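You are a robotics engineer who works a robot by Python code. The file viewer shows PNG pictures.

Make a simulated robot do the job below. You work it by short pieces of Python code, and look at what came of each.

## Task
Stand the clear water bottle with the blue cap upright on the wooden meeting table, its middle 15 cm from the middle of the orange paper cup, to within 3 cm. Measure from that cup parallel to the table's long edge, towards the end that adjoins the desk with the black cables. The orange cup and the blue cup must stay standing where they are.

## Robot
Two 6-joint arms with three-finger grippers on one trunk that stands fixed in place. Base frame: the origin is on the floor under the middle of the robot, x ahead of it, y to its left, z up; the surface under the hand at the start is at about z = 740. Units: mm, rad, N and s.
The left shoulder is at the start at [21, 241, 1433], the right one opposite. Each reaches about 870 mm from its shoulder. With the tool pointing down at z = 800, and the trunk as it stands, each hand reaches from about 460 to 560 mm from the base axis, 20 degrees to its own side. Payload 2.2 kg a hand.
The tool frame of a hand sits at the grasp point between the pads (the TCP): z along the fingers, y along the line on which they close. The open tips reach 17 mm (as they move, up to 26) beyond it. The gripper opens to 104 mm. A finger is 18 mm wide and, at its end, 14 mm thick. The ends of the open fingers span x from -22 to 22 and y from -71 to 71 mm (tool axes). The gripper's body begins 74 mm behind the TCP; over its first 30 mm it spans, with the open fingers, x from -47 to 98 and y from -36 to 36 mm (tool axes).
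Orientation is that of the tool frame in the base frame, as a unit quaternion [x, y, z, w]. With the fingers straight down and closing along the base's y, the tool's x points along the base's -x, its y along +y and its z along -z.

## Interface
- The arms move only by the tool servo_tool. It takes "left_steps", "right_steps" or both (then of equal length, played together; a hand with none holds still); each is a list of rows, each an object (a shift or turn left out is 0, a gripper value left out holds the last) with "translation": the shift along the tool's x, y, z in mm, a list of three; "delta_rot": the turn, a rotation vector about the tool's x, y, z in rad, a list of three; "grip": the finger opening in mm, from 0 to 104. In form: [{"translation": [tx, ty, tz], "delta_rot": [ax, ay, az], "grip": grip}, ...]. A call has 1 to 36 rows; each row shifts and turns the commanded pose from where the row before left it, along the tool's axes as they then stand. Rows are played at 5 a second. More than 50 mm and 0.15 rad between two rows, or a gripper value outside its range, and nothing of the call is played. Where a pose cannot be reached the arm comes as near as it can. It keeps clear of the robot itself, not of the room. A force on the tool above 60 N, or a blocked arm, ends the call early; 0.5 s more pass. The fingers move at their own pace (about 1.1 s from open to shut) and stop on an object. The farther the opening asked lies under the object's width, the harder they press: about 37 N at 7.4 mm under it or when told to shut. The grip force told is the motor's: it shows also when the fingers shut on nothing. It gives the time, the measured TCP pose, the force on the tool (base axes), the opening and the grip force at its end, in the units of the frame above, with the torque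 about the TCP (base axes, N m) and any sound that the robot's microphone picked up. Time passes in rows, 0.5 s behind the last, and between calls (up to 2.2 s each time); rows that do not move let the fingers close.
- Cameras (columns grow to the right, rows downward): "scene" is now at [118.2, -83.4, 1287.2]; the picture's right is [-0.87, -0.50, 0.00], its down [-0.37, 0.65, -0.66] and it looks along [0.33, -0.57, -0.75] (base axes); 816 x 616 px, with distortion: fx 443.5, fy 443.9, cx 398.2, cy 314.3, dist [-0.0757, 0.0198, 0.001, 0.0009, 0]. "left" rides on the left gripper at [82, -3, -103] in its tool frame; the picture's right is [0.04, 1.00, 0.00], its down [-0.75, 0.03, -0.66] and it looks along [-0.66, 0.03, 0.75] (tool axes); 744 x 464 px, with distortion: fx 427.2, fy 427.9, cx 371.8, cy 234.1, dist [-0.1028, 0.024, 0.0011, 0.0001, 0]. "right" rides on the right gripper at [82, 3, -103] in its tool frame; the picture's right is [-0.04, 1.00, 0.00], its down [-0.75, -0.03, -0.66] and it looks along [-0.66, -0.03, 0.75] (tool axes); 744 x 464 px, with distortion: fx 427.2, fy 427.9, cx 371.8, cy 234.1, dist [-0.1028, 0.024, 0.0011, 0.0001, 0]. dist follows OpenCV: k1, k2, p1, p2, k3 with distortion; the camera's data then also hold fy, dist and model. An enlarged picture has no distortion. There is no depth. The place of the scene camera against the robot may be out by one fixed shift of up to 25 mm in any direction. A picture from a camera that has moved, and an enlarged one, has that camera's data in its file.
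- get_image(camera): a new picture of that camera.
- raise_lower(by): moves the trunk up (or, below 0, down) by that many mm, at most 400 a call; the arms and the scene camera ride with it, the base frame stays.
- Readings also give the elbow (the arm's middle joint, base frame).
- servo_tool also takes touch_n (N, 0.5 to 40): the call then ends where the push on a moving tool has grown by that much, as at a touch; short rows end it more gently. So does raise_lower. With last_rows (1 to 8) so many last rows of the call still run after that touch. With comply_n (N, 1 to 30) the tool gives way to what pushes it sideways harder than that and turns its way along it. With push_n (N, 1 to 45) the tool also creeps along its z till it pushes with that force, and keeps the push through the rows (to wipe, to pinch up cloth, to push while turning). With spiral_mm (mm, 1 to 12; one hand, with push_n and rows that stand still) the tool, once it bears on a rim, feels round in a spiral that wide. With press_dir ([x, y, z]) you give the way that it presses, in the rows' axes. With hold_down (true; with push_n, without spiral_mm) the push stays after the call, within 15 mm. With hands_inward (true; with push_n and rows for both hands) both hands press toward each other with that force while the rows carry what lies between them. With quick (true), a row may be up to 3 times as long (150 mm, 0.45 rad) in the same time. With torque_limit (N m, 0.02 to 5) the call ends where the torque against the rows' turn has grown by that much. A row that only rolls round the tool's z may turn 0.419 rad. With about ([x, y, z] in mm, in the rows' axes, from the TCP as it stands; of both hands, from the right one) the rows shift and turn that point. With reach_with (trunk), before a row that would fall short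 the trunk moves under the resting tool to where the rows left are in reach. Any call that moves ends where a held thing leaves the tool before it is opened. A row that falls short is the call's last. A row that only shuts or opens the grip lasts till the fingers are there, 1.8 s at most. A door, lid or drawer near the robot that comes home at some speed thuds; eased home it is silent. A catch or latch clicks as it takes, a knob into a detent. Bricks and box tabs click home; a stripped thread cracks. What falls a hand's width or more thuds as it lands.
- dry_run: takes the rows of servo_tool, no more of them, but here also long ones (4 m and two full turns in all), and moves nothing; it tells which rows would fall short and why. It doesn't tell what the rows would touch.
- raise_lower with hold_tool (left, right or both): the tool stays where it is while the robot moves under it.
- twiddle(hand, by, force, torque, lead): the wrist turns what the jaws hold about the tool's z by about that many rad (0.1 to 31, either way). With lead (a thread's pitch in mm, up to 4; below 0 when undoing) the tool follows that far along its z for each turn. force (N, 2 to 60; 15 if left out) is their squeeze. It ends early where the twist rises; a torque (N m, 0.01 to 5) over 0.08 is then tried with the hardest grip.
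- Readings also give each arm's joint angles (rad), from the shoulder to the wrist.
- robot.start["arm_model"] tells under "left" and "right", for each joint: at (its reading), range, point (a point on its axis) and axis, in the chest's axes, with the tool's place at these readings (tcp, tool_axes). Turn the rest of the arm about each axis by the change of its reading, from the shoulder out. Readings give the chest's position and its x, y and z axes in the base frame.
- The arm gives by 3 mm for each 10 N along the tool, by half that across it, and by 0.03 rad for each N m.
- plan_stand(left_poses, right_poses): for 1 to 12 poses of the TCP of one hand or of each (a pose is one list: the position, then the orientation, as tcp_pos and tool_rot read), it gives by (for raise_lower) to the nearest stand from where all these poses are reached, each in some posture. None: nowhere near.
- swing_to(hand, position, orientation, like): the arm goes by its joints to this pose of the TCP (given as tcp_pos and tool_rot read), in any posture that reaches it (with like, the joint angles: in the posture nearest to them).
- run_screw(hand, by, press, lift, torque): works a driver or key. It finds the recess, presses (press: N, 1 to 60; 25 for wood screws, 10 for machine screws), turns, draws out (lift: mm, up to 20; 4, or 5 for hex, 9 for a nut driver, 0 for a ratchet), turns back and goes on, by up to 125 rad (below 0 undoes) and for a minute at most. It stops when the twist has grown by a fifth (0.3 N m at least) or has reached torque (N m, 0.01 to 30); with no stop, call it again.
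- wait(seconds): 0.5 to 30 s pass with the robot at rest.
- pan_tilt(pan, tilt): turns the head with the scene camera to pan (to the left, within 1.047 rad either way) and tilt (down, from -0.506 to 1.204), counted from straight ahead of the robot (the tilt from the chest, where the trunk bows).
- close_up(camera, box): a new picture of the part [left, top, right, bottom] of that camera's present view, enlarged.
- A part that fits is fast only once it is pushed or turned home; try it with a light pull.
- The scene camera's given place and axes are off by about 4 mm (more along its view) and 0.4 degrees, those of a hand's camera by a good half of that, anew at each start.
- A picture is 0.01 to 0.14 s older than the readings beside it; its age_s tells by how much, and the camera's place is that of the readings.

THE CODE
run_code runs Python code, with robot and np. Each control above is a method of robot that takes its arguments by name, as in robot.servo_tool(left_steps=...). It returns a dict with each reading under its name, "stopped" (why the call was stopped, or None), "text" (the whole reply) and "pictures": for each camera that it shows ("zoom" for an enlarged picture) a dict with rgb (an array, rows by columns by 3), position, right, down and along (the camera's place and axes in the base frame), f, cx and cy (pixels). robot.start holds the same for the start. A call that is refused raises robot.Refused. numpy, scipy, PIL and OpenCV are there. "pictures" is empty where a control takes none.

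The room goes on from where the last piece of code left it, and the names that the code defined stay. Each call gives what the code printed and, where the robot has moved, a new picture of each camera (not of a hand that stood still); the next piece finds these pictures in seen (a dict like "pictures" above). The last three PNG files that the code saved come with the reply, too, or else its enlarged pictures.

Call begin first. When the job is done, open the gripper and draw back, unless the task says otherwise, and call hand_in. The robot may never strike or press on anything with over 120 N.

Request:
begin()

```text
The code runs in /workdir/runs/start0.
time: 0.0
left_tcp_pos: [502.7, 240.8, 889.1]
left_tool_rot: [0.001, 1.0, 0.0, 0.0]
left_wrist_force: [-0.4, -0.3, 0.1]
left_torque: [0.0, -0.01, 0.02]
left_grip_width: 104.1
left_grip_force: 0.1
left_joint angles: [0.412, 0.0, 0.0, 1.168, 0.002, -1.576, 0.0]
left_elbow: [185.7, 241.2, 1129.9]
right_tcp_pos: [180.8, -721.6, 944.2]
right_tool_rot: [0.001, 1.0, 0.0, 0.0]
right_wrist_force: [-0.2, 0.5, 1.5]
right_torque: [0.02, 0.02, -0.01]
right_grip_width: 103.9
right_grip_force: 0.0
right_joint angles: [-0.923, 1.492, 0.0, 1.215, 1.943, -0.698, -0.571]
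right_elbow: [14.4, -586.3, 1389.6]
trunk travel left (down, up): [-625.0, 117.0]
chest position: [1.2, -0.5, 1432.9]
chest axes: [[1.0, -0.0004, -0.0031], [0.0004, 1.0, 0.0002], [0.0031, -0.0002, 1.0]]
head pan, tilt: [-1.051, 0.846]
at 0 s; pictures: scene, right, left
```

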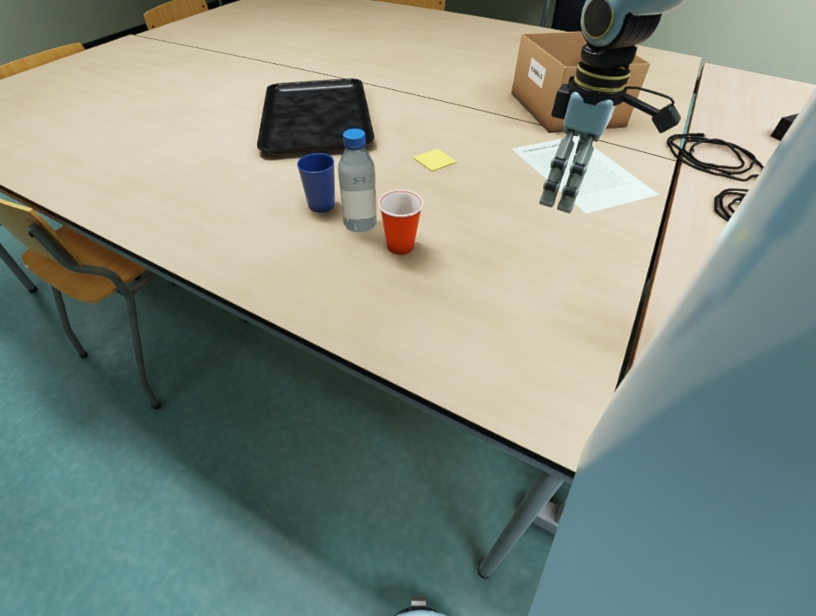

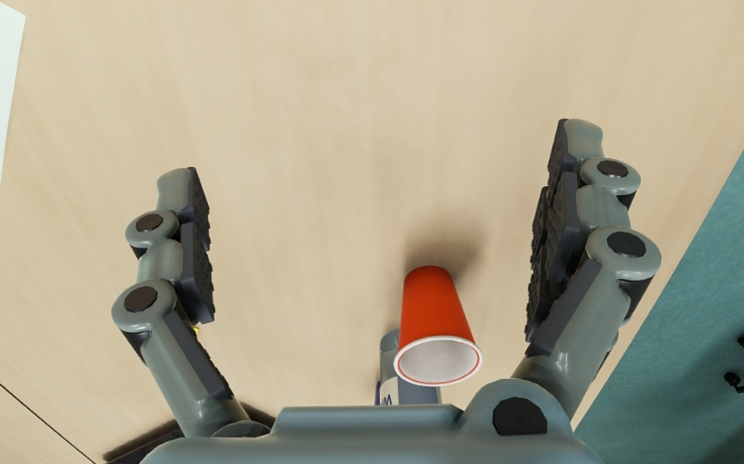

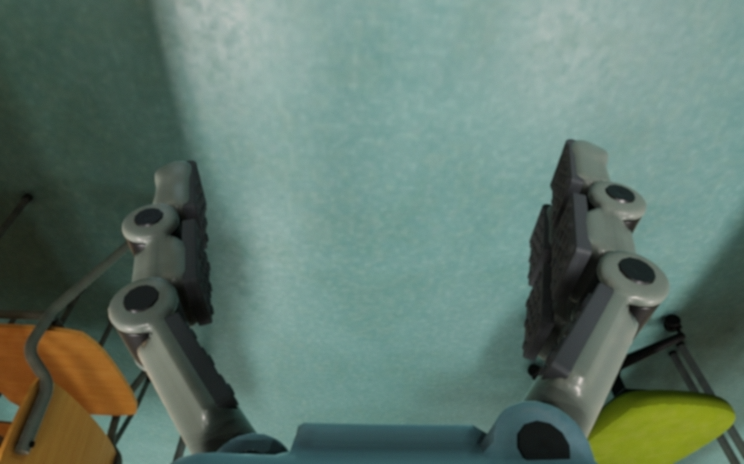

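```python
print(robot.start.keys())
for k,p in robot.start['pictures'].items():
    print(k,{a:b for a,b in p.items() if a!='rgb'})
print(robot.start['arm_model'])
r=robot.close_up(camera='scene',box=[270,110,450,270])
print(r['text'])
print({a:b for a,b in r['pictures']['zoom'].items() if a!='rgb'})
```

```text
dict_keys(['stopped', 'text', 'time', 'left_tcp_pos', 'left_tool_rot', 'left_wrist_force', 'left_torque', 'left_grip_width', 'left_grip_force', 'left_joint angles', 'left_elbow', 'right_tcp_pos', 'right_tool_rot', 'right_wrist_force', 'right_torque', 'right_grip_width', 'right_grip_force', 'right_joint angles', 'right_elbow', 'trunk travel left (down, up)', 'chest position', 'chest axes', 'head pan, tilt', 'pictures', 'arm_model'])
scene {'position': array([ 118.2,  -83.4, 1287.2]), 'right': array([-8.676e-01, -4.972e-01,  1.000e-04]), 'down': array([-0.3727,  0.6502, -0.6621]), 'along': array([ 0.3291, -0.5745, -0.7494]), 'f': 443.5, 'cx': 398.2, 'cy': 314.3, 'fy': 443.9, 'dist': array([-0.0757,  0.0198,  0.001 ,  0.0009,  0.    ]), 'model': 'radial', 'age_s': 0.03}
right {'position': array([  98.2, -717.2, 1048.1]), 'right': array([ 4.070e-02,  9.992e-01, -1.000e-04]), 'down': array([ 0.7539, -0.0306,  0.6563]), 'along': array([ 0.6557, -0.0268, -0.7545]), 'f': 427.2, 'cx': 371.8, 'cy': 234.1, 'fy': 427.9, 'dist': array([-1.028e-01,  2.400e-02,  1.100e-03,  1.000e-04,  0.000e+00]), 'model': 'radial', 'age_s': 0.033}
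left {'position': array([418.5, 238.6, 991.6]), 'right': array([-3.900e-02,  9.992e-01, -2.000e-04]), 'down': array([0.7546, 0.0296, 0.6555]), 'along': array([ 0.655 ,  0.0254, -0.7552]), 'f': 427.2, 'cx': 371.8, 'cy': 234.1, 'fy': 427.9, 'dist': array([-1.028e-01,  2.400e-02,  1.100e-03,  1.000e-04,  0.000e+00]), 'model': 'radial', 'age_s': 0.042}
{'left': {'at': [0.41172, 0.0007, 0.0, 1.1671, 0.00087, -1.57568, 0.0], 'range': [[-1.15192, 2.96706], [-0.40143, 2.56563], [0.0, 0.0], [0.03491, 2.51327], [-2.86234, 2.86234], [-2.00713, 2.00713], [-3.00197, 3.00197]], 'point': [[19.6, 170.5, 0.2], [19.6, 241.5, 0.2], [60.9, 241.6, -94.2], [184.9, 241.7, -302.1], [286.5, 241.7, -331.7], [501.9, 241.8, -329.9], [502.1, 241.8, -384.9]], 'axis': [[0.0, -1.0, 0.0002], [0.9164, 0.0001, 0.4004], [0.0, 0.0, 0.0], [0.0003, -1.0, -0.0005], [-1.0, -0.0003, -0.0082], [0.0003, -1.0, 0.0004], [-0.0034, 0.0004, 1.0]], 'slides': [False, False, False, False, False, False, False], 'tcp': [502.7, 241.7, -542.1], 'tool_axes': [[-1.0, -0.0003, -0.0034], [-0.0003, 1.0, -0.0004], [0.0034, -0.0004, -1.0]]}, 'right': {'at': [-0.92345, 1.49156, 0.0, 1.21492, 1.94325, -0.69883, -0.57072], 'range': [[-1.15192, 2.96706], [-0.40143, 2.56563], [0.0, 0.0], [0.03491, 2.51327], [-2.86234, 2.86234], [-2.00713, 2.00713], [-3.00197, 3.00197]], 'point': [[19.6, -169.9, 0.3], [19.6, -240.9, 0.3], [13.1, -343.5, -4.6], [16.3, -583.0, -40.3], [63.2, -646.7, -110.7], [180.3, -721.5, -275.3], [180.4, -721.5, -330.3]], 'axis': [[0.0, -1.0, 0.0002], [-0.6033, 0.0002, 0.7975], [0.0, 0.0, 0.0], [0.795, -0.0791, 0.6014], [0.5435, -0.3474, -0.7641], [-0.5402, -0.8415, -0.0016], [0.0028, 0.0001, -1.0]], 'slides': [False, False, False, False, False, False, False], 'tcp': [180.9, -721.5, -487.4], 'tool_axes': [[-1.0, 0.0, -0.0028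], [0.0, 1.0, 0.0001], [0.0028, 0.0001, -1.0]]}}
3.72 times; it has an f, cx and cy of its own
{'position': array([ 118.2,  -83.4, 1287.2]), 'right': array([-8.676e-01, -4.972e-01,  1.000e-04]), 'down': array([-0.3727,  0.6502, -0.6621]), 'along': array([ 0.3291, -0.5745, -0.7494]), 'f': 1647.8, 'cx': 554.1, 'cy': 776.6, 'age_s': 0.03}
at 0 s; pictures: 002_zoom.png
```

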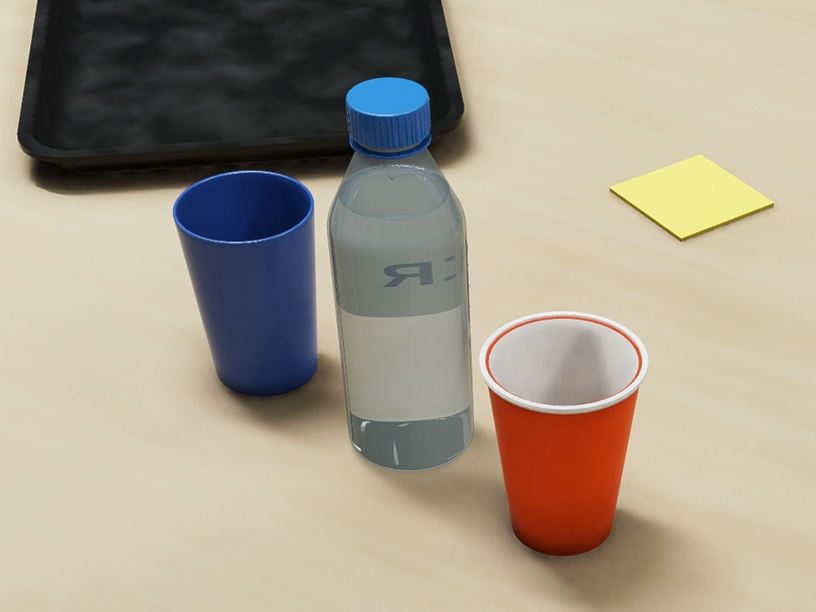

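```python
import cv2
from PIL import Image
from scipy.spatial.transform import Rotation as Rot
np.set_printoptions(precision=3,suppress=True)
def ray(p,u,v):
    fx=p['f'];fy=p.get('fy',fx)
    if 'dist' in p:
        K=np.array([[fx,0,p['cx']],[0,fy,p['cy']],[0,0,1.]])
        x,y=cv2.undistortPointsIter(np.array([[[u,v]]],float),K,np.array(p['dist'],float),None,None,(3,50,1e-9))[0,0]
    else: x=(u-p['cx'])/fx;y=(v-p['cy'])/fy
    d=x*np.array(p['right'])+y*np.array(p['down'])+np.array(p['along'])
    return np.array(p['position'],float),d/np.linalg.norm(d)
def onz(p,u,v,z=740):
    o,d=ray(p,u,v);return o+d*(z-o[2])/d[2]
def proj(p,P):
    P=np.atleast_2d(P)-np.array(p['position'])
    c=np.stack([P@p['right'],P@p['down'],P@p['along']],1)
    fx=p['f'];fy=p.get('fy',fx)
    K=np.array([[fx,0,p['cx']],[0,fy,p['cy']],[0,0,1.]])
    return cv2.projectPoints(c,np.zeros(3),np.zeros(3),K,np.array(p.get('dist',np.zeros(5)),float))[0][:,0]
def tri(rays):
    A=np.zeros((3,3));b=np.zeros(3)
    for o,d in rays:
        M=np.eye(3)-np.outer(d,d);A+=M;b+=M@o
    P=np.linalg.solve(A,b)
    return P,[np.linalg.norm(np.cross(P-o,d)) for o,d in rays]
S=robot.start['pictures']['scene'];R0=robot.start['pictures']['right'];Z=r['pictures']['zoom']
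for n,(u,v) in dict(e1=(0,187),e2=(150,262),e3=(300,337),e4=(450,411),corner=(574,472),s1=(616,386),s2=(660,230),s3=(678,160),s4=(701,58),seam1=(135,35),seam2=(400,91),seam3=(675,160)).items():
    print(n,onz(S,u,v))
print('orange base',onz(Z,562,520),'front',onz(Z,562,555))
print('bottle base',onz(Z,411,430),onz(Z,411,472))
print('blue base',onz(Z,267,365))
print('orange rim',tri([ray(Z,564,362),ray(R0,438,360)]))
for z in (900,920,940,960): print(z,onz(Z,388,97,z))
for u,v in [(744,150),(573,431),(660,288)]: print(onz(R0,u,v))
```

```text
e1 [1389.466 -382.076  740.   ]
e2 [ 831.655 -384.103  740.   ]
e3 [ 469.501 -384.153  740.   ]
e4 [ 207.504 -383.645  740.   ]
corner [  31.805 -382.185  740.   ]
s1 [  12.426 -540.173  740.   ]
s2 [   8.808 -968.835  740.   ]
s3 [    7.255 -1299.621   740.   ]
s4 [   11.355 -2186.515   740.   ]
seam1 [ 2099.089 -1312.005   740.   ]
seam2 [  809.113 -1299.701   740.   ]
seam3 [   14.036 -1295.248   740.   ]
orange base [ 442.457 -657.557  740.   ] front [ 428.992 -633.886  740.   ]
bottle base [ 551.23  -682.566  740.   ] [ 531.285 -651.977  740.   ]
blue base [ 655.4   -692.672  740.   ]
orange rim (array([ 448.567, -669.417,  826.617]), [np.float64(0.270530577707796), np.float64(0.27053057770761213)])
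900 [ 581.749 -727.629  900.   ]
920 [ 557.805 -694.352  920.   ]
940 [ 533.862 -661.076  940.   ]
960 [ 509.918 -627.8    960.   ]
[ 281.708 -400.05   740.   ]
[ 825.188 -402.065  740.   ]
[ 459.479 -405.551  740.   ]
at 0 s; pictures: none, as the robot has not moved
```

```python
state=dict(robot.start)
def upd(r):
    global state
    for k,v in r.items():
        if k not in('pictures','text'): state[k]=v
    return r
def pose(h='right'):
    return np.array(state[h+'_tcp_pos'],float),Rot.from_quat(state[h+'_tool_rot'])
def Rdown(yaw=0,tilt=0):
    # tilt>0: fingers lean to point outward (away along heading)
    return Rot.from_euler('z',yaw,degrees=True)*Rot.from_euler('y',-tilt,degrees=True)*Rot.from_quat([0,1,0,0])
def rows_to(wps,step=30,astep=0.1,grip=None,start=None,h='right'):
    p,R=start if start else pose(h)
    rows=[]
    for (P,Q) in wps:
        P=np.array(P,float);Q=R if Q is None else Q
        rv=(R.inv()*Q).as_rotvec()
        n=max(1,int(np.ceil(max(np.linalg.norm(P-p)/step,np.linalg.norm(rv)/astep))))
        d=(P-p)/n
        for i in range(n):
            row={'translation':R.inv().apply(d).tolist(),'delta_rot':(rv/n).tolist()}
            if grip is not None: row['grip']=grip
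            rows.append(row);R=R*Rot.from_rotvec(rv/n)
        p=P
    return rows
def show(r,h='right'):
    print('stopped',r['stopped'])
    for k in ('tcp_pos','tool_rot','wrist_force','torque','grip_width','grip_force','joint angles','elbow'): print(' ',k,r[h+'_'+k])
    print(' chest',r['chest position'],'t',r['time'])
for yaw in (0,-45,-90):
    q=Rdown(yaw).as_quat().tolist()
    ps=[[550,-695,915]+q,[550,-695,1030]+q,[300,-675,1030]+q,[300,-675,915]+q]
    print(yaw,robot.plan_stand(right_poses=ps)['text'])
    print(robot.dry_run(right_steps=rows_to([([181,-721,1030],None),([400,-695,1030],Rdown(yaw)),([550,-695,1030],None),([550,-695,915],None)],step=100,astep=0.4))['text'])
```

```text
0 by: None
right hand would fall short: row 1, 2, 3, 5, 6, 7, 8 (row 1: the arm can't take that pose from this posture; short by 84.0 mm and 0.0 rad; no clear posture reaches the last pose from here; with reach_with the robot looks for a place from which the rows are in reach)
-45 by: None
right hand would fall short: row 1, 2, 3, 5, 6, 7, 8 (row 1: the arm can't take that pose from this posture; short by 84.0 mm and 0.0 rad; no clear posture reaches the last pose from here; with reach_with the robot looks for a place from which the rows are in reach)
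-90 by: None
right hand would fall short: row 1, 2, 3, 6, 7, 8, 9 (row 1: the arm can't take that pose from this posture; short by 84.0 mm and 0.0 rad; no clear posture reaches the last pose from here; with reach_with the robot looks for a place from which the rows are in reach)
at 0 s; pictures: scene
```

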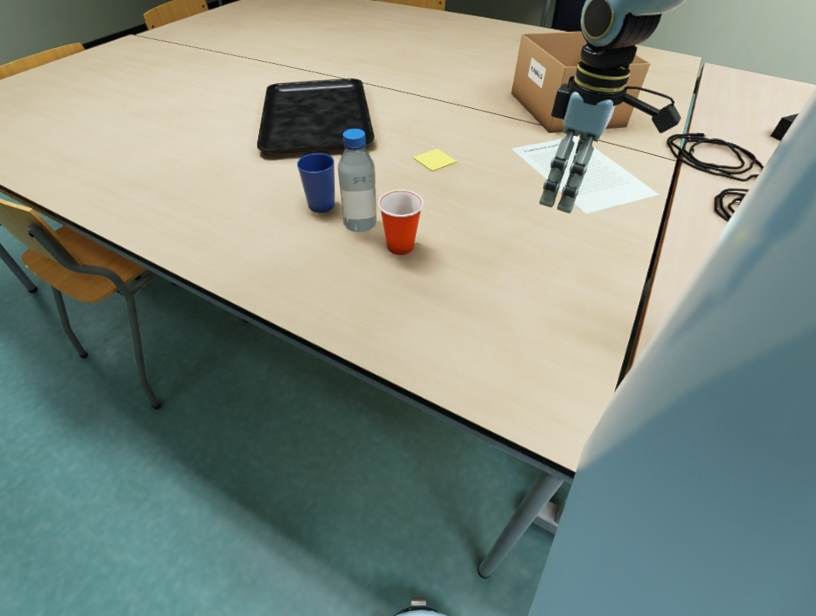

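```python
from scipy.optimize import least_squares
AM=robot.start['arm_model']['right']
def fk(q,chest=None,axes=None):
    chest=np.array(state['chest position'] if chest is None else chest,float)
    C=np.array(state['chest axes'] if axes is None else axes,float).T
    R=np.eye(3);t=np.zeros(3);pts=[]
    for i in range(7):
        pt=np.array(AM['point'][i]);ax=np.array(AM['axis'][i]);pts.append(chest+C@(R@pt+t))
        if np.linalg.norm(ax)<.5: continue
        Ri=Rot.from_rotvec(ax/np.linalg.norm(ax)*(q[i]-AM['at'][i])).as_matrix()
        t=R@(pt-Ri@pt)+t;R=R@Ri
    return chest+C@(R@np.array(AM['tcp'])+t),Rot.from_matrix(C@R@np.array(AM['tool_axes']).T),np.array(pts)
idx=[0,1,3,4,5,6];rg=np.array(AM['range'])[idx]
def full(x): return np.insert(x,2,0)
def ik(P,Q,q0,chest=None):
    def f(x):
        p,R,_=fk(full(x),chest);return np.r_[p-P,200*(R.inv()*Q).as_rotvec()]
    s=least_squares(f,np.clip(np.array(q0)[idx],rg[:,0]+1e-3,rg[:,1]-1e-3),bounds=(rg[:,0],rg[:,1]))
    return full(s.x),np.linalg.norm(s.fun)
def ikall(P,Q,chest=None,n=14):
    out=[];rs=np.random.RandomState(0)
    for i in range(n):
        q,e=ik(P,Q,full(rs.uniform(rg[:,0],rg[:,1])),chest)
        if e<1 and not any(np.abs(q-o).max()<.05 for o in out): out.append(q)
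    return out
def Rside(head,pitch):
    h=np.radians(head);p=np.radians(pitch)
    z=np.array([np.cos(h)*np.cos(p),np.sin(h)*np.cos(p),-np.sin(p)])
    x=np.array([np.cos(h)*np.sin(p),np.sin(h)*np.sin(p),np.cos(p)])
    return Rot.from_matrix(np.stack([x,np.cross(z,x),z],1))
print(fk(state['right_joint angles'])[0])
for dz in (-200,-300):
  ch=np.array(state['chest position'])+[0,0,dz]
  for P in ([550,-695,850],[550,-695,980],[300,-675,850],[500,-550,950]):
    for hd in (-80,):
      for q in ikall(np.array(P),Rside(hd,20),ch):
        print(dz,P,hd,q,fk(q,ch)[2][3].round())
q=Rside(-80,20).as_quat().tolist()
print(robot.plan_stand(right_poses=[[550,-695,850]+q,[550,-695,980]+q,[300,-675,850]+q,[300,-675,980]+q,[525,-560,900]+q])['text'])
```

```text
[ 180.828 -722.135  944.986]
-200 [550, -695, 850] -80 [ 0.628  0.443  0.     0.731 -0.896 -1.046 -1.592] [ 227. -389. 1000.]
-200 [550, -695, 980] -80 [ 0.599  0.542  0.     1.157 -0.672 -1.298 -1.933] [ 211. -419. 1007.]
-200 [300, -675, 850] -80 [-0.397  0.894  0.     1.789  2.746  1.484  1.814] [ -35. -509. 1023.]
-200 [300, -675, 850] -80 [-0.397  0.894  0.     1.789 -0.396 -1.484 -1.328] [ -35. -509. 1023.]
-200 [500, -550, 950] -80 [ 0.346  0.312  0.     1.596 -0.871 -1.548 -1.972] [ 159. -347.  936.]
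-300 [550, -695, 850] -80 [ 0.585  0.521  0.     1.091 -0.706 -1.248 -1.869] [ 210. -412.  901.]
-300 [550, -695, 980] -80 [-1.018  2.547  0.     1.295 -2.005  1.053  2.283] [ 279. -434. 1256.]
-300 [550, -695, 980] -80 [ 0.702  0.595  0.     1.295 -0.601 -1.438 -2.127] [ 227. -434.  935.]
-300 [550, -695, 980] -80 [-1.019  2.547  0.     1.295  1.137 -1.053 -0.859] [ 279. -434. 1256.]
-300 [500, -550, 950] -80 [ 0.468  0.36   0.     1.743 -0.831 -1.695 -2.193] [ 192. -362.  860.]
by: None
at 0 s; pictures: scene
```

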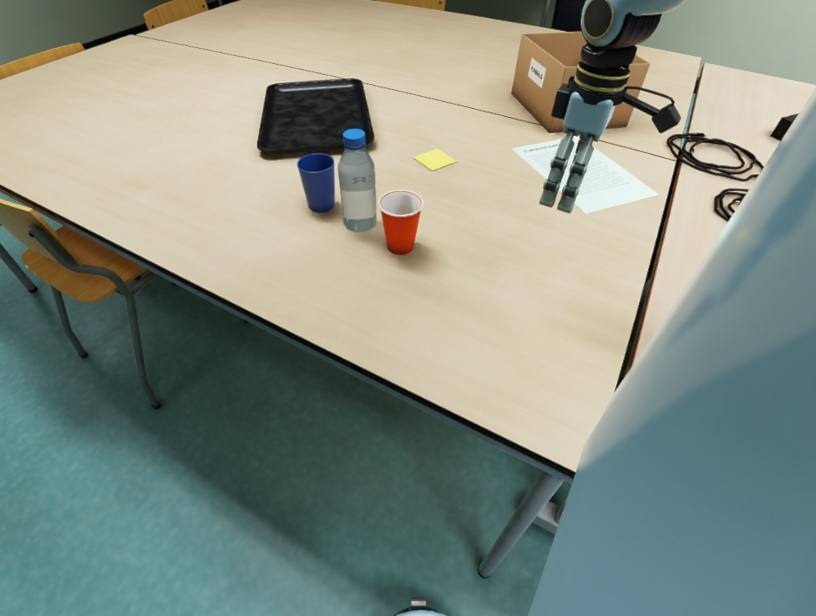

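```python
for hd,pi in ((-80,20),(-65,20),(-65,35),(-50,25),(-80,5)):
  q=Rside(hd,pi).as_quat().tolist()
  print(hd,pi,[ (P,robot.plan_stand(right_poses=[P+q])['text']) for P in ([550,-695,855],[550,-695,980],[300,-675,855],[300,-675,980],[510,-590,900])])
```

```text
-80 20 [([550, -695, 855], 'by: -400.0'), ([550, -695, 980], 'by: -400.0'), ([300, -675, 855], 'by: -100.0'), ([300, -675, 980], 'by: 0.0'), ([510, -590, 900], 'by: -300.0')]
-65 20 [([550, -695, 855], 'by: -400.0'), ([550, -695, 980], 'by: -300.0'), ([300, -675, 855], 'by: -100.0'), ([300, -675, 980], 'by: 0.0'), ([510, -590, 900], 'by: -200.0')]
-65 35 [([550, -695, 855], 'by: -400.0'), ([550, -695, 980], 'by: -300.0'), ([300, -675, 855], 'by: -100.0'), ([300, -675, 980], 'by: 0.0'), ([510, -590, 900], 'by: -200.0')]
-50 25 [([550, -695, 855], 'by: -300.0'), ([550, -695, 980], 'by: -200.0'), ([300, -675, 855], 'by: -100.0'), ([300, -675, 980], 'by: 0.0'), ([510, -590, 900], 'by: -200.0')]
-80 5 [([550, -695, 855], 'by: -400.0'), ([550, -695, 980], 'by: -400.0'), ([300, -675, 855], 'by: -200.0'), ([300, -675, 980], 'by: -100.0'), ([510, -590, 900], 'by: -300.0')]
at 0 s; pictures: scene
```

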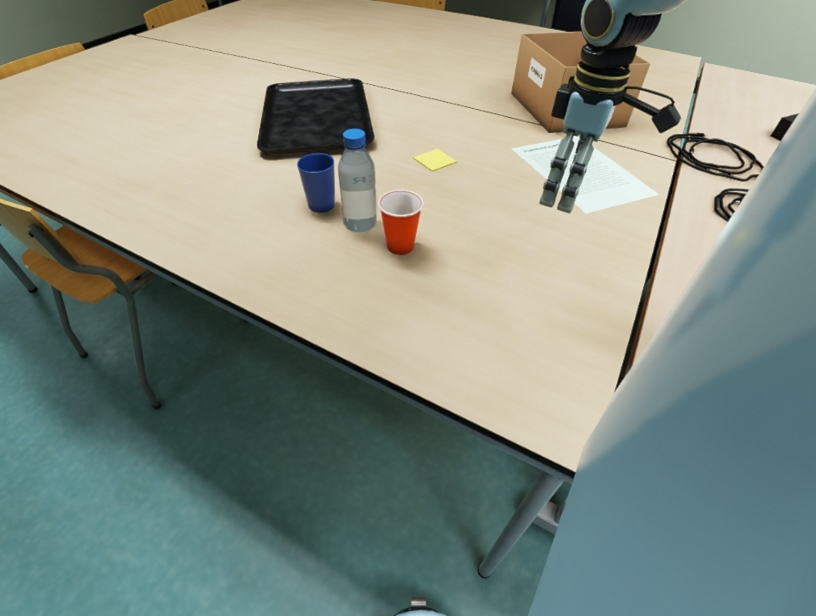

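```python
q0=np.array(state['right_joint angles'])
for P,hd,pi in (([380,-620,1150],-55,35),([350,-650,1200],-60,30),([330,-680,1250],-60,20)):
  for q in ikall(np.array(P),Rside(hd,pi)):
    print(P,q)
    if q[4]<1 and q[5]<0 and q[1]<1.6:
      for s in np.linspace(0,1,9):
        p,R,pts=fk(q0+(q-q0)*s);print('   ',p.round(),R.apply([0,0,1]),pts[3].round())
```

```text
at 0 s; pictures: none, as the robot has not moved
```

```python
for P,hd,pi in (([380,-620,1050],-55,25),([400,-650,1100],-55,15),([400,-680,1150],-55,10),([400,-680,1250],-55,0),([350,-620,1020],-55,30)):
  sols=ikall(np.array(P),Rside(hd,pi));print(P,hd,pi,len(sols))
  for q in sols:
    print(P,q)
    if q[4]<1 and q[5]<0 and q[1]<1.6:
      for s in np.linspace(0,1,7):
        p,R,pts=fk(q0+(q-q0)*s);print('   ',p.round(),R.apply([0,0,1]),pts[3].round())
```

```text
[380, -620, 1050] -55 25 2
[380, -620, 1050] [-0.392  0.901  0.     1.86   2.792  1.141  1.606]
[380, -620, 1050] [-0.392  0.901  0.     1.86  -0.35  -1.142 -1.536]
    [ 181. -722.  945.] [ 0.001 -0.    -1.   ] [  17. -584. 1393.]
    [ 168. -697.  923.] [-0.07  -0.057 -0.996] [  -4. -579. 1370.]
    [ 177. -680.  910.] [-0.071 -0.174 -0.982] [ -21. -572. 1344.]
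    [ 210. -669.  910.] [ 0.01  -0.328 -0.945] [ -32. -561. 1315.]
    [ 262. -657.  929.] [ 0.164 -0.491 -0.855] [ -38. -547. 1285.]
    [ 324. -642.  975.] [ 0.355 -0.636 -0.686] [ -39. -530. 1255.]
    [ 380. -620. 1050.] [ 0.52  -0.742 -0.423] [ -33. -510. 1225.]
[400, -650, 1100] -55 15 2
[400, -650, 1100] [-0.366  0.97   0.     1.829  2.67   1.14   1.692]
[400, -650, 1100] [-0.366  0.97   0.     1.829 -0.472 -1.14  -1.45 ]
    [ 181. -722.  945.] [ 0.001 -0.    -1.   ] [  17. -584. 1393.]
    [ 172. -705.  928.] [-0.07  -0.082 -0.994] [  -1. -580. 1372.]
    [ 186. -697.  921.] [-0.063 -0.227 -0.972] [ -15. -574. 1349.]
    [ 225. -694.  927.] [ 0.033 -0.405 -0.914] [ -24. -565. 1323.]
    [ 282. -689.  957.] [ 0.203 -0.579 -0.789] [ -28. -554. 1296.]
    [ 346. -676. 1014.] [ 0.4   -0.716 -0.572] [ -27. -540. 1268.]
    [ 400. -650. 1100.] [ 0.554 -0.791 -0.259] [ -21. -524. 1241.]
[400, -680, 1150] -55 10 3
[400, -680, 1150] [-0.473  1.213  0.     1.849  2.721  1.2    1.894]
[400, -680, 1150] [-0.472  1.212  0.     1.849 -0.421 -1.2   -1.248]
    [ 181. -722.  945.] [ 0.001 -0.    -1.   ] [  17. -584. 1393.]
    [ 176. -710.  938.] [-0.092 -0.101 -0.991] [   8. -582. 1382.]
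    [ 191. -712.  941.] [-0.102 -0.272 -0.957] [   1. -580. 1370.]
    [ 229. -719.  959.] [-0.011 -0.474 -0.88 ] [  -4. -576. 1357.]
    [ 284. -721.  998.] [ 0.166 -0.658 -0.735] [  -7. -573. 1342.]
    [ 347. -710. 1062.] [ 0.382 -0.778 -0.499] [  -9. -568. 1327.]
    [ 400. -680. 1150.] [ 0.565 -0.807 -0.174] [  -7. -563. 1312.]
[400, -680, 1150] [-1.04   1.93   0.     1.849 -0.094 -1.398 -0.504]
[400, -680, 1250] -55 0 0
[350, -620, 1020] -55 30 2
[350, -620, 1020] [-0.49   0.946  0.     1.863  2.861  1.109  1.677]
[350, -620, 1020] [-0.49   0.946  0.     1.863 -0.281 -1.109 -1.465]
    [ 181. -722.  945.] [ 0.001 -0.    -1.   ] [  17. -584. 1393.]
    [ 164. -697.  923.] [-0.078 -0.056 -0.995] [  -3. -580. 1372.]
    [ 167. -680.  909.] [-0.09  -0.168 -0.982] [ -20. -573. 1349.]
    [ 193. -669.  906.] [-0.021 -0.315 -0.949] [ -33. -564. 1324.]
    [ 238. -657.  920.] [ 0.123 -0.471 -0.874] [ -42. -551. 1297.]
    [ 294. -642.  957.] [ 0.312 -0.608 -0.73 ] [ -47. -537. 1269.]
    [ 350. -620. 1020.] [ 0.497 -0.709 -0.5  ] [ -48. -520. 1242.]
at 0 s; pictures: none, as the robot has not moved
```

```python
def joint_rows(q1,n):
    q0=np.array(state['right_joint angles']);rows=[]
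    p,R,_=fk(q0)
    for s in np.linspace(0,1,n+1)[1:]:
        p2,R2,_=fk(q0+(q1-q0)*s)
        rows.append({'translation':R.inv().apply(p2-p).tolist(),'delta_rot':(R.inv()*R2).as_rotvec().tolist()});p,R=p2,R2
    return rows
rows=joint_rows(np.array([-0.366,0.97,0,1.829,-0.472,-1.14,-1.45]),26)
print(max(np.linalg.norm(x['delta_rot']) for x in rows),max(np.linalg.norm(x['translation']) for x in rows))
t=robot.dry_run(right_steps=rows)['text'];print(t)
if 'short' not in t:
    r=upd(robot.servo_tool(right_steps=rows));show(r)
```

```text
0.10607378749418692 25.598050601564424
every row is in reach
stopped None
  tcp_pos [401.7, -649.3, 1101.8]
  tool_rot [0.705, -0.365, 0.539, 0.281]
  wrist_force [-0.4, 0.3, 0.1]
  torque [-0.03, 0.02, -0.01]
  grip_width 103.9
  grip_force 0.0
  joint angles [-0.365, 0.969, 0.0, 1.833, -0.468, -1.145, -1.456]
  elbow [-22.5, -523.7, 1240.9]
 chest [1.2, -0.4, 1432.9] t 5.7
at 6 s; pictures: scene, right
```

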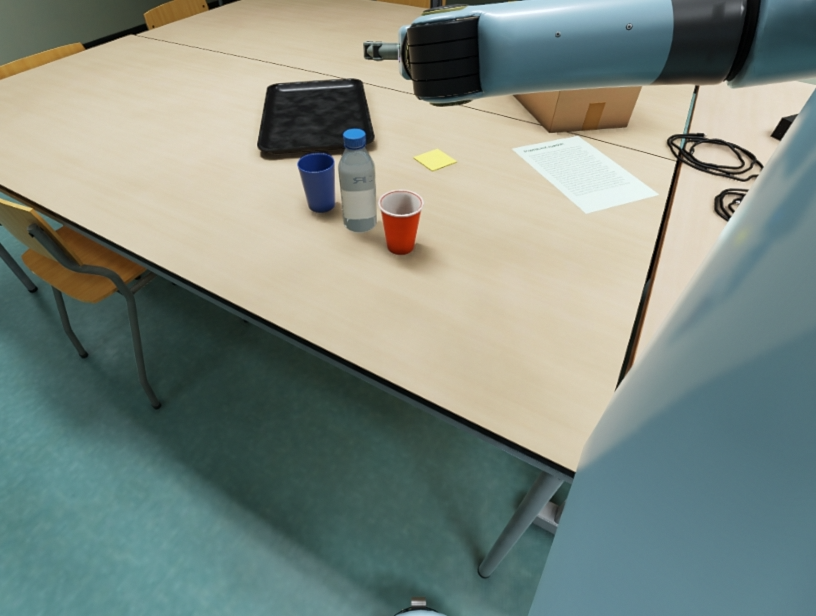

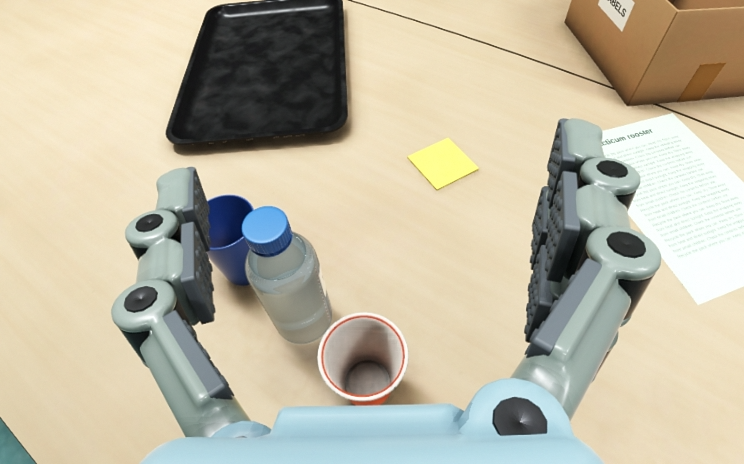

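```python
V1=seen['right'];S1=seen['scene']
Z1=robot.close_up(camera='right',box=[170,130,500,420])['pictures']['zoom']
print({a:b for a,b in Z1.items() if a!='rgb'},Z1['rgb'].shape)
```

```text
{'position': array([ 353.3, -585.5, 1206.6]), 'right': array([-0.826, -0.562, -0.036]), 'down': array([-0.45 ,  0.698, -0.557]), 'along': array([ 0.339, -0.444, -0.83 ]), 'f': 656.8, 'cx': 432.3, 'cy': 164.7, 'age_s': 0.024} (462, 744, 3)
at 6 s; pictures: 041_zoom.png
```

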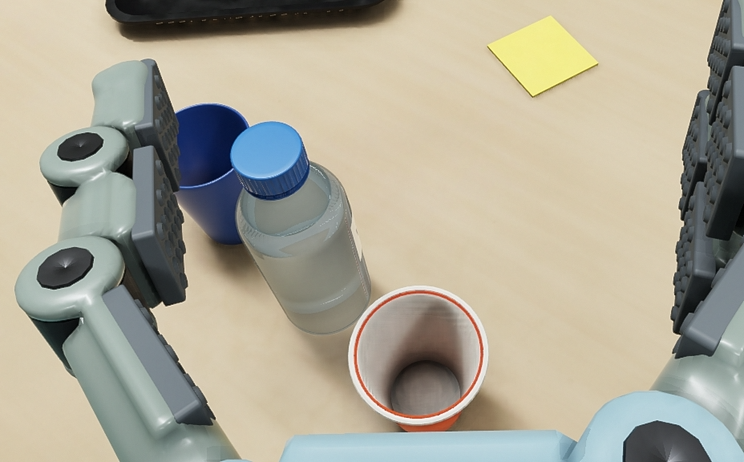

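```python
print('orange rim hand-hand',tri([ray(R0,438,360),ray(Z1,418.5,355)]))
print('cap scene-hand',tri([ray(Z,388,97),ray(Z1,266,150)]))
print('note corners scene',[onz(Z,*c) for c in [(609,188),(701,154),(774,203),(681,238)]])
print('note corners hand',[onz(Z1,*c) for c in [(488,45),(551,15),(598,64),(533,96)]])
r=upd(robot.raise_lower(by=-100,hold_tool='right'));show(r);print(r['chest axes'],r['left_tcp_pos'],r['trunk travel left (down, up)'])
```

```text
orange rim hand-hand (array([ 438.038, -671.521,  833.847]), [np.float64(0.5952655782135094), np.float64(0.595265578213356)])
cap scene-hand (array([ 557.541, -698.933,  916.431]), [np.float64(3.325305529228091), np.float64(3.325305529228298)])
note corners scene [array([ 580.509, -961.792,  740.   ]), array([  548.5  , -1030.971,   740.   ]), array([ 479.958, -997.865,  740.   ]), array([ 512.555, -930.737,  740.   ])]
note corners hand [array([ 577.222, -980.495,  740.   ]), array([  545.549, -1049.196,   740.   ]), array([  476.84 , -1014.679,   740.   ]), array([ 509.024, -947.821,  740.   ])]
stopped None
  tcp_pos [400.1, -648.3, 1100.7]
  tool_rot [0.704, -0.367, 0.539, 0.281]
  wrist_force [0.2, -0.7, 0.6]
  torque [0.01, 0.03, -0.02]
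  grip_width 103.9
  grip_force 0.0
  joint angles [-0.525, 1.353, 0.0, 1.977, -0.237, -1.309, -1.213]
  elbow [11.4, -575.1, 1294.8]
 chest [2.1, -1.6, 1371.0] t 7.3
[[1.0, 0.0, -0.0085], [0.0, 1.0, 0.0002], [0.0085, -0.0002, 1.0]] [503.2, 241.1, 825.6] [-562.0, 180.0]
at 7 s; pictures: scene, left
```

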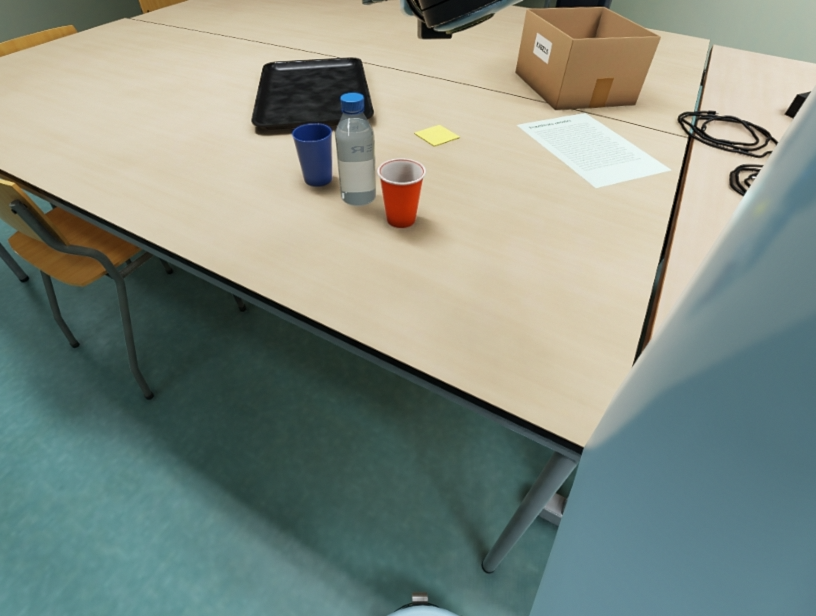

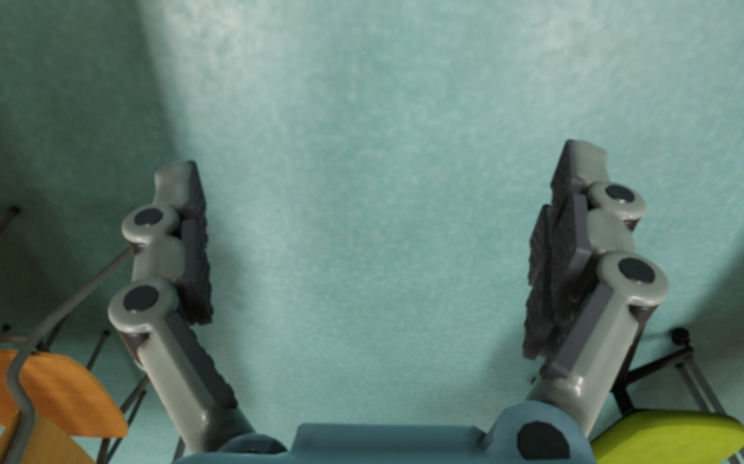

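```python
def chain(seq):
    q=np.array(state['right_joint angles'])
    for P,hd,pi,cz in seq:
        ch=np.array(state['chest position'],float);ch[2]=cz
        q,e=ik(np.array(P),Rside(hd,pi),q,ch)
        print(P,hd,pi,cz,q,round(e,1),'elbow',fk(q,ch)[2][3].round(),'wrist',fk(q,ch)[2][5].round())
chain([([500,-590,1050],-65,15,1371),([500,-590,1050],-65,15,1270),([500,-590,1050],-65,15,1170),
([510,-570,950],-72,15,1170),([510,-570,870],-72,15,1170),([548,-698,855],-72,15,1170),([548,-698,1000],-72,15,1170),([548,-698,1080],-72,15,1250),([400,-690,1000],-72,15,1250),([290,-672,1000],-72,15,1250),([290,-672,855],-72,15,1250),([255,-570,880],-72,15,1250)])
rows=rows_to([([500,-590,1050],Rside(-65,15))],step=20)
t=robot.dry_run(right_steps=rows)['text'];print(t)
if 'short' not in t:
    r=upd(robot.servo_tool(right_steps=rows));show(r)
```

```text
[500, -590, 1050] -65 15 1371 [ 0.156  0.467  0.     1.616 -0.746 -1.229 -1.876] 0.0 elbow [  97. -397. 1072.] wrist [ 413. -404. 1105.]
[500, -590, 1050] -65 15 1270 [ 0.232  0.578  0.     1.815 -0.584 -1.425 -2.062] 0.0 elbow [ 115. -430.  997.] wrist [ 413. -404. 1105.]
[500, -590, 1050] -65 15 1170 [ 0.393  0.662  0.     1.921 -0.465 -1.598 -2.237] 0.0 elbow [ 152. -454.  931.] wrist [ 413. -404. 1105.]
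[510, -570, 950] -72 15 1170 [ 0.34   0.423  0.     1.73  -0.775 -1.485 -2.094] 0.0 elbow [ 152. -383.  884.] wrist [ 447. -375. 1005.]
[510, -570, 870] -72 15 1170 [ 0.269  0.366  0.     1.58  -0.861 -1.353 -1.919] 0.0 elbow [ 134. -365.  868.] wrist [ 447. -375.  925.]
[548, -698, 855] -72 15 1170 [ 0.461  0.538  0.     1.121 -0.757 -1.07  -1.788] 0.0 elbow [ 178. -418.  918.] wrist [ 485. -503.  910.]
[548, -698, 1000] -72 15 1170 [ 0.549  0.659  0.     1.403 -0.541 -1.303 -2.091] 0.0 elbow [ 187. -453.  953.] wrist [ 485. -503. 1055.]
[548, -698, 1080] -72 15 1250 [ 0.549  0.659  0.     1.403 -0.541 -1.303 -2.091] 0.0 elbow [ 187. -453. 1033.] wrist [ 485. -503. 1135.]
[400, -690, 1000] -72 15 1250 [-0.165  1.071  0.     1.841 -0.266 -1.486 -1.552] 0.0 elbow [  23. -544. 1083.] wrist [ 337. -495. 1055.]
[290, -672, 1000] -72 15 1250 [-0.753  1.571  0.     2.068 -0.019 -1.771 -0.857] 29.8 elbow [  44. -586. 1229.] wrist [ 256. -461. 1027.]
[290, -672, 855] -72 15 1250 [-0.509  0.879  0.     1.788 -0.569 -1.354 -1.239] 0.0 elbow [ -60. -507. 1045.] wrist [ 227. -477.  910.]
[255, -570, 880] -72 15 1250 [-0.598  0.686  0.     2.1   -0.753 -1.542 -1.401] 0.0 elbow [-105. -460. 1015.] wrist [ 192. -375.  935.]
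every row is in reach
stopped None
  tcp_pos [501.9, -590.7, 1047.2]
  tool_rot [0.668, -0.427, 0.514, 0.328]
  wrist_force [0.3, -0.2, -0.3]
  torque [0.02, 0.02, 0.0]
  grip_width 103.9
  grip_force 0.0
  joint angles [0.155, 0.468, 0.0, 1.611, -0.75, -1.225, -1.868]
  elbow [95.3, -396.3, 1072.7]
 chest [2.3, -1.4, 1370.9] t 9.2
at 9 s; pictures: scene, right
```

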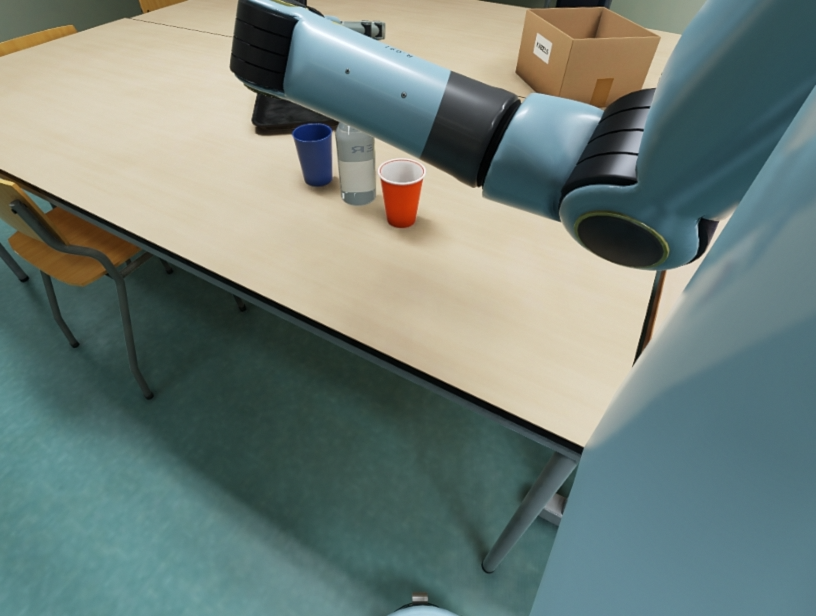

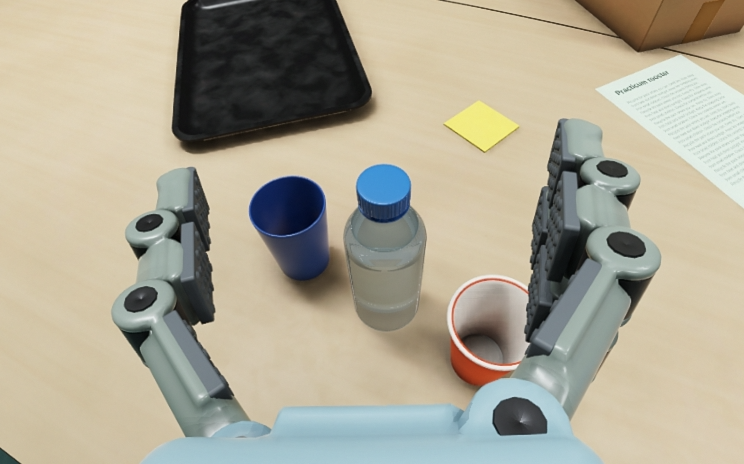

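```python
V2=seen['right']
Z2=robot.close_up(camera='right',box=[230,150,560,400])['pictures']['zoom']
print({a:b for a,b in Z2.items() if a!='rgb'},Z2['rgb'].shape)
Image.fromarray(Z2['rgb']).resize((1488,Z2['rgb'].shape[0]*2),Image.LANCZOS).save('z2.png')
```

```text
{'position': array([ 464.1, -518.9, 1153.9]), 'right': array([-0.911, -0.412, -0.038]), 'down': array([-0.322,  0.763, -0.561]), 'along': array([ 0.26 , -0.498, -0.827]), 'f': 766.4, 'cx': 327.8, 'cy': 154.4, 'age_s': 0.045} (462, 744, 3)
at 9 s; pictures: z2.png
```

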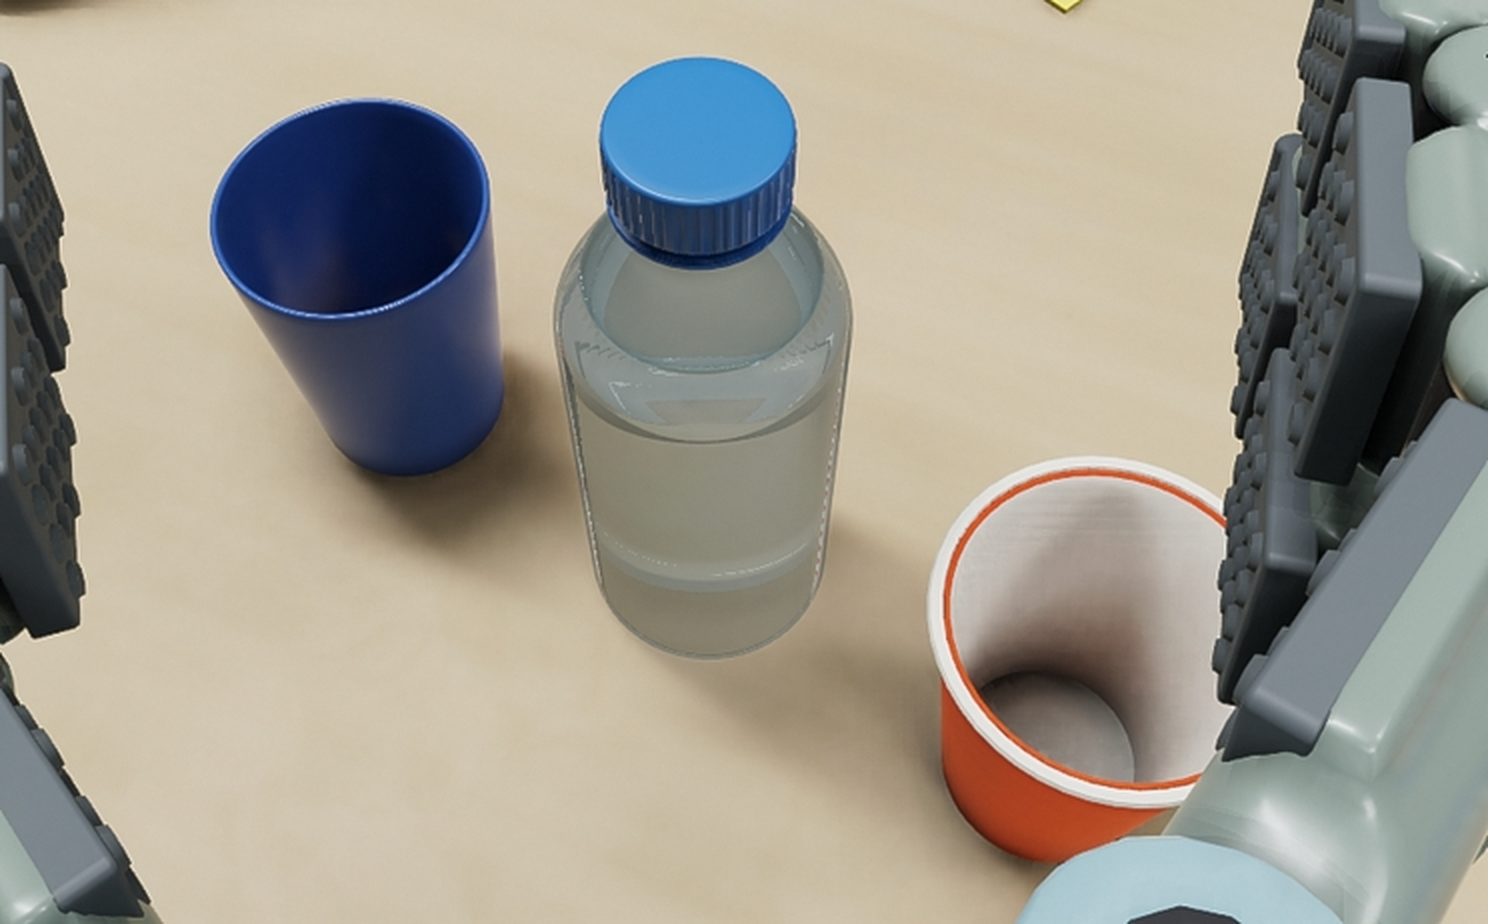

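```python
def fitcirc(p,pts,z):
    P=np.array([onz(p,u,v,z)[:2] for u,v in pts])
    A=np.c_[2*P,np.ones(len(P))];s=np.linalg.lstsq(A,(P**2).sum(1),rcond=None)[0]
    rad=np.sqrt(s[2]+s[0]**2+s[1]**2)
    return s[:2],round(rad,1),round(np.std(np.linalg.norm(P-s[:2],axis=1)),2)
h=lambda L:[((u-.5)/2,(v-.5)/2) for u,v in L]
print('cap',tri([ray(Z1,266,150),ray(Z2,349,65)]))
for a,b in zip([(488,45),(551,15),(598,64),(533,96)],[(444,125),(478,101),(518,126),(485,151)]): print('note',tri([ray(Z1,*a),ray(V2,*b)]))
print('bottle base',fitcirc(Z2,h([(600,592),(625,628),(665,652),(710,659),(760,648),(800,618),(820,585)]),742))
for z in (830,835,840,845):
    print(z,'orange Z2',fitcirc(Z2,h([(928,605),(960,515),(1020,472),(1100,456),(1180,472),(950,690),(1020,770),(1140,809)]),z),'Z1',fitcirc(Z1,[(348,355),(418,285),(489,355),(418,424),(369,305),(468,305),(369,404),(468,404)],z))
    print(z,'blue',fitcirc(Z2,h([(211,222),(260,135),(365,98),(460,125),(490,190),(440,280),(330,320),(240,290)]),z))
print('blue base',fitcirc(Z2,h([(335,440),(365,467),(410,475),(460,460),(495,425),(503,395)]),741))
print('orange base',fitcirc(Z2,h([(943,770),(965,818),(1000,848),(1050,862),(1110,845),(1150,822)]),741))
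```

```text
cap (array([ 543.435, -693.584,  931.322]), [np.float64(0.029809019114949153), np.float64(0.029809019114971868)])
note (array([ 577.378, -981.19 ,  738.28 ]), [np.float64(0.7397649496214078), np.float64(0.7397649496213728)])
note (array([  546.876, -1052.268,   737.056]), [np.float64(0.13117394079961714), np.float64(0.13117394079939376)])
note (array([  477.99 , -1016.507,   739.537]), [np.float64(1.322472691654794), np.float64(1.3224726916547647)])
note (array([ 507.839, -944.445,  745.218]), [np.float64(0.6862564331913269), np.float64(0.6862564331911787)])
bottle base (array([ 544.564, -695.932]), np.float64(34.3), np.float64(0.1))
830 orange Z2 (array([ 436.65 , -677.755]), np.float64(41.7), np.float64(0.31)) Z1 (array([ 440.813, -675.154]), np.float64(40.9), np.float64(0.35))
830 blue (array([ 656.34 , -713.645]), np.float64(37.9), np.float64(0.37))
835 orange Z2 (array([ 437.074, -675.303]), np.float64(41.0), np.float64(0.3)) Z1 (array([ 439.651, -673.963]), np.float64(40.3), np.float64(0.34))
835 blue (array([ 653.372, -710.638]), np.float64(37.3), np.float64(0.37))
840 orange Z2 (array([ 437.498, -672.851]), np.float64(40.4), np.float64(0.3)) Z1 (array([ 438.49 , -672.773]), np.float64(39.8), np.float64(0.34))
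840 blue (array([ 650.405, -707.632]), np.float64(36.7), np.float64(0.36))
845 orange Z2 (array([ 437.922, -670.399]), np.float64(39.8), np.float64(0.3)) Z1 (array([ 437.328, -671.583]), np.float64(39.2), np.float64(0.34))
845 blue (array([ 647.437, -704.626]), np.float64(36.2), np.float64(0.36))
blue base (array([ 650.206, -707.657]), np.float64(28.1), np.float64(0.11))
orange base (array([ 436.896, -677.757]), np.float64(29.6), np.float64(0.86))
at 9 s; pictures: none, as the robot has not moved
```

```python
B=np.array([544.,-695.]);OC=np.array([438.,-673.]);BC=np.array([650.,-708.])
for z in (850,860,870,880,890,900): print(z,(proj(Z2,[[*B,z]])*2).round())
r=upd(robot.raise_lower(by=-180,hold_tool='right'));show(r);print(r['chest axes'],r['left_tcp_pos'],r['trunk travel left (down, up)'])
```

```text
850 [[703. 353.]]
860 [[703. 329.]]
870 [[702. 305.]]
880 [[702. 279.]]
890 [[701. 252.]]
900 [[700. 223.]]
stopped None
  tcp_pos [501.8, -590.6, 1047.7]
  tool_rot [0.668, -0.427, 0.515, 0.326]
  wrist_force [0.8, 1.6, 0.5]
  torque [0.0, -0.05, -0.02]
  grip_width 103.9
  grip_force 0.1
  joint angles [0.36, 0.703, 0.0, 1.958, -0.445, -1.597, -2.159]
  elbow [140.9, -464.3, 947.6]
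 chest [16.8, 0.6, 1191.1] t 12.4
[[0.9979, 0.0, -0.0647], [0.0, 1.0, 0.0001], [0.0647, -0.0001, 0.9979]] [503.9, 241.9, 647.5] [-382.0, 360.0]
at 12 s; pictures: scene, left
```

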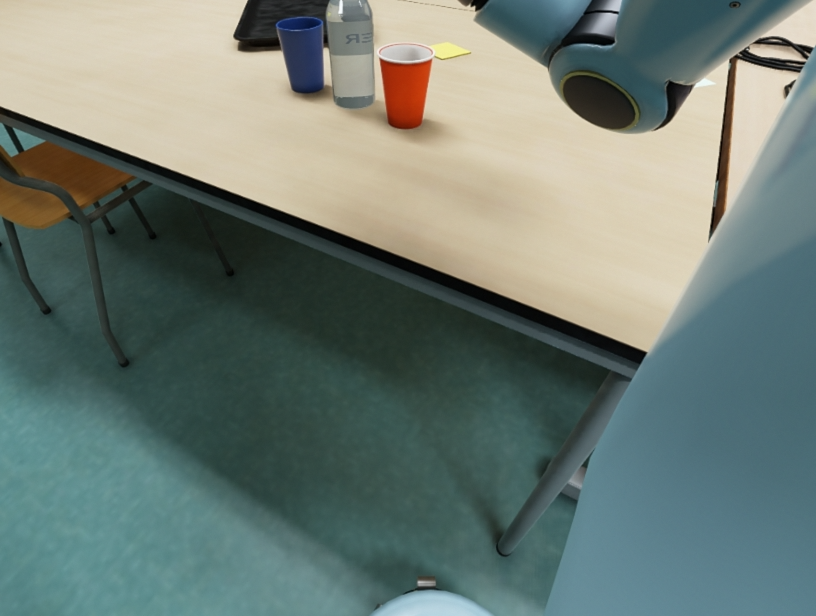

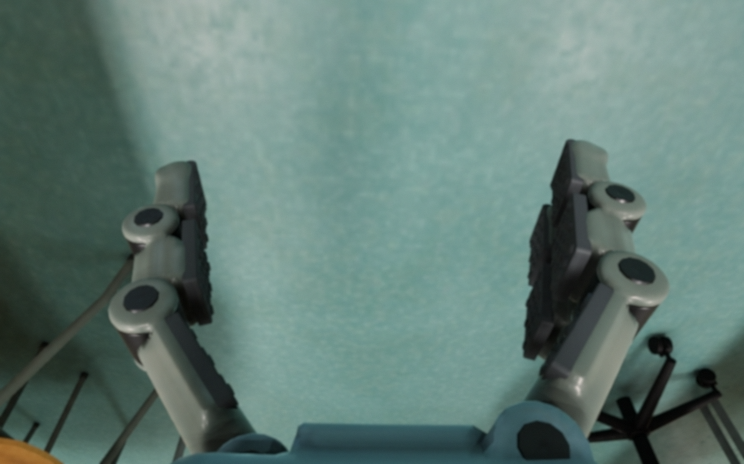

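```python
r=upd(robot.pan_tilt(pan=-1.0,tilt=0.40))
HD,PI=-80,20
Q=Rside(HD,PI);hz=np.array([np.cos(np.radians(HD)),np.sin(np.radians(HD)),0])
G=np.array([*B,860.])
pre=G-hz*110+[0,0,25]
print(pre)
chain([(list(pre+[0,0,80]),HD,PI,1191),(list(pre),HD,PI,1191),(list(G),HD,PI,1191),(list(G+[0,0,140]),HD,PI,1191)])
print(robot.dry_run(right_steps=rows_to([(pre+[0,0,80],Q),(pre,Q),(G,Q),(G+hz*15,Q),(G+[0,0,140],Q)],step=40))['text'])
```

```text
[ 524.899 -586.671  885.   ]
[np.float64(524.8987004566377), np.float64(-586.6711471686572), np.float64(965.0)] -80 20 1191 [ 0.497  0.429  0.     1.61  -0.754 -1.595 -2.062] 0.0 elbow [ 195. -383.  919.] wrist [ 490. -390. 1038.]
[np.float64(524.8987004566377), np.float64(-586.6711471686572), np.float64(885.0)] -80 20 1191 [ 0.426  0.378  0.     1.466 -0.81  -1.467 -1.894] 0.0 elbow [ 178. -367.  902.] wrist [ 490. -390.  958.]
[np.float64(544.0), np.float64(-695.0), np.float64(860.0)] -80 20 1191 [ 0.555  0.521  0.     1.082 -0.716 -1.208 -1.775] 0.0 elbow [ 204. -411.  942.] wrist [ 509. -499.  933.]
[np.float64(544.0), np.float64(-695.0), np.float64(1000.0)] -80 20 1191 [ 0.637  0.63   0.     1.361 -0.56  -1.441 -2.054] 0.0 elbow [ 212. -442.  973.] wrist [ 509. -499. 1073.]
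every row is in reach
at 14 s; pictures: scene
```

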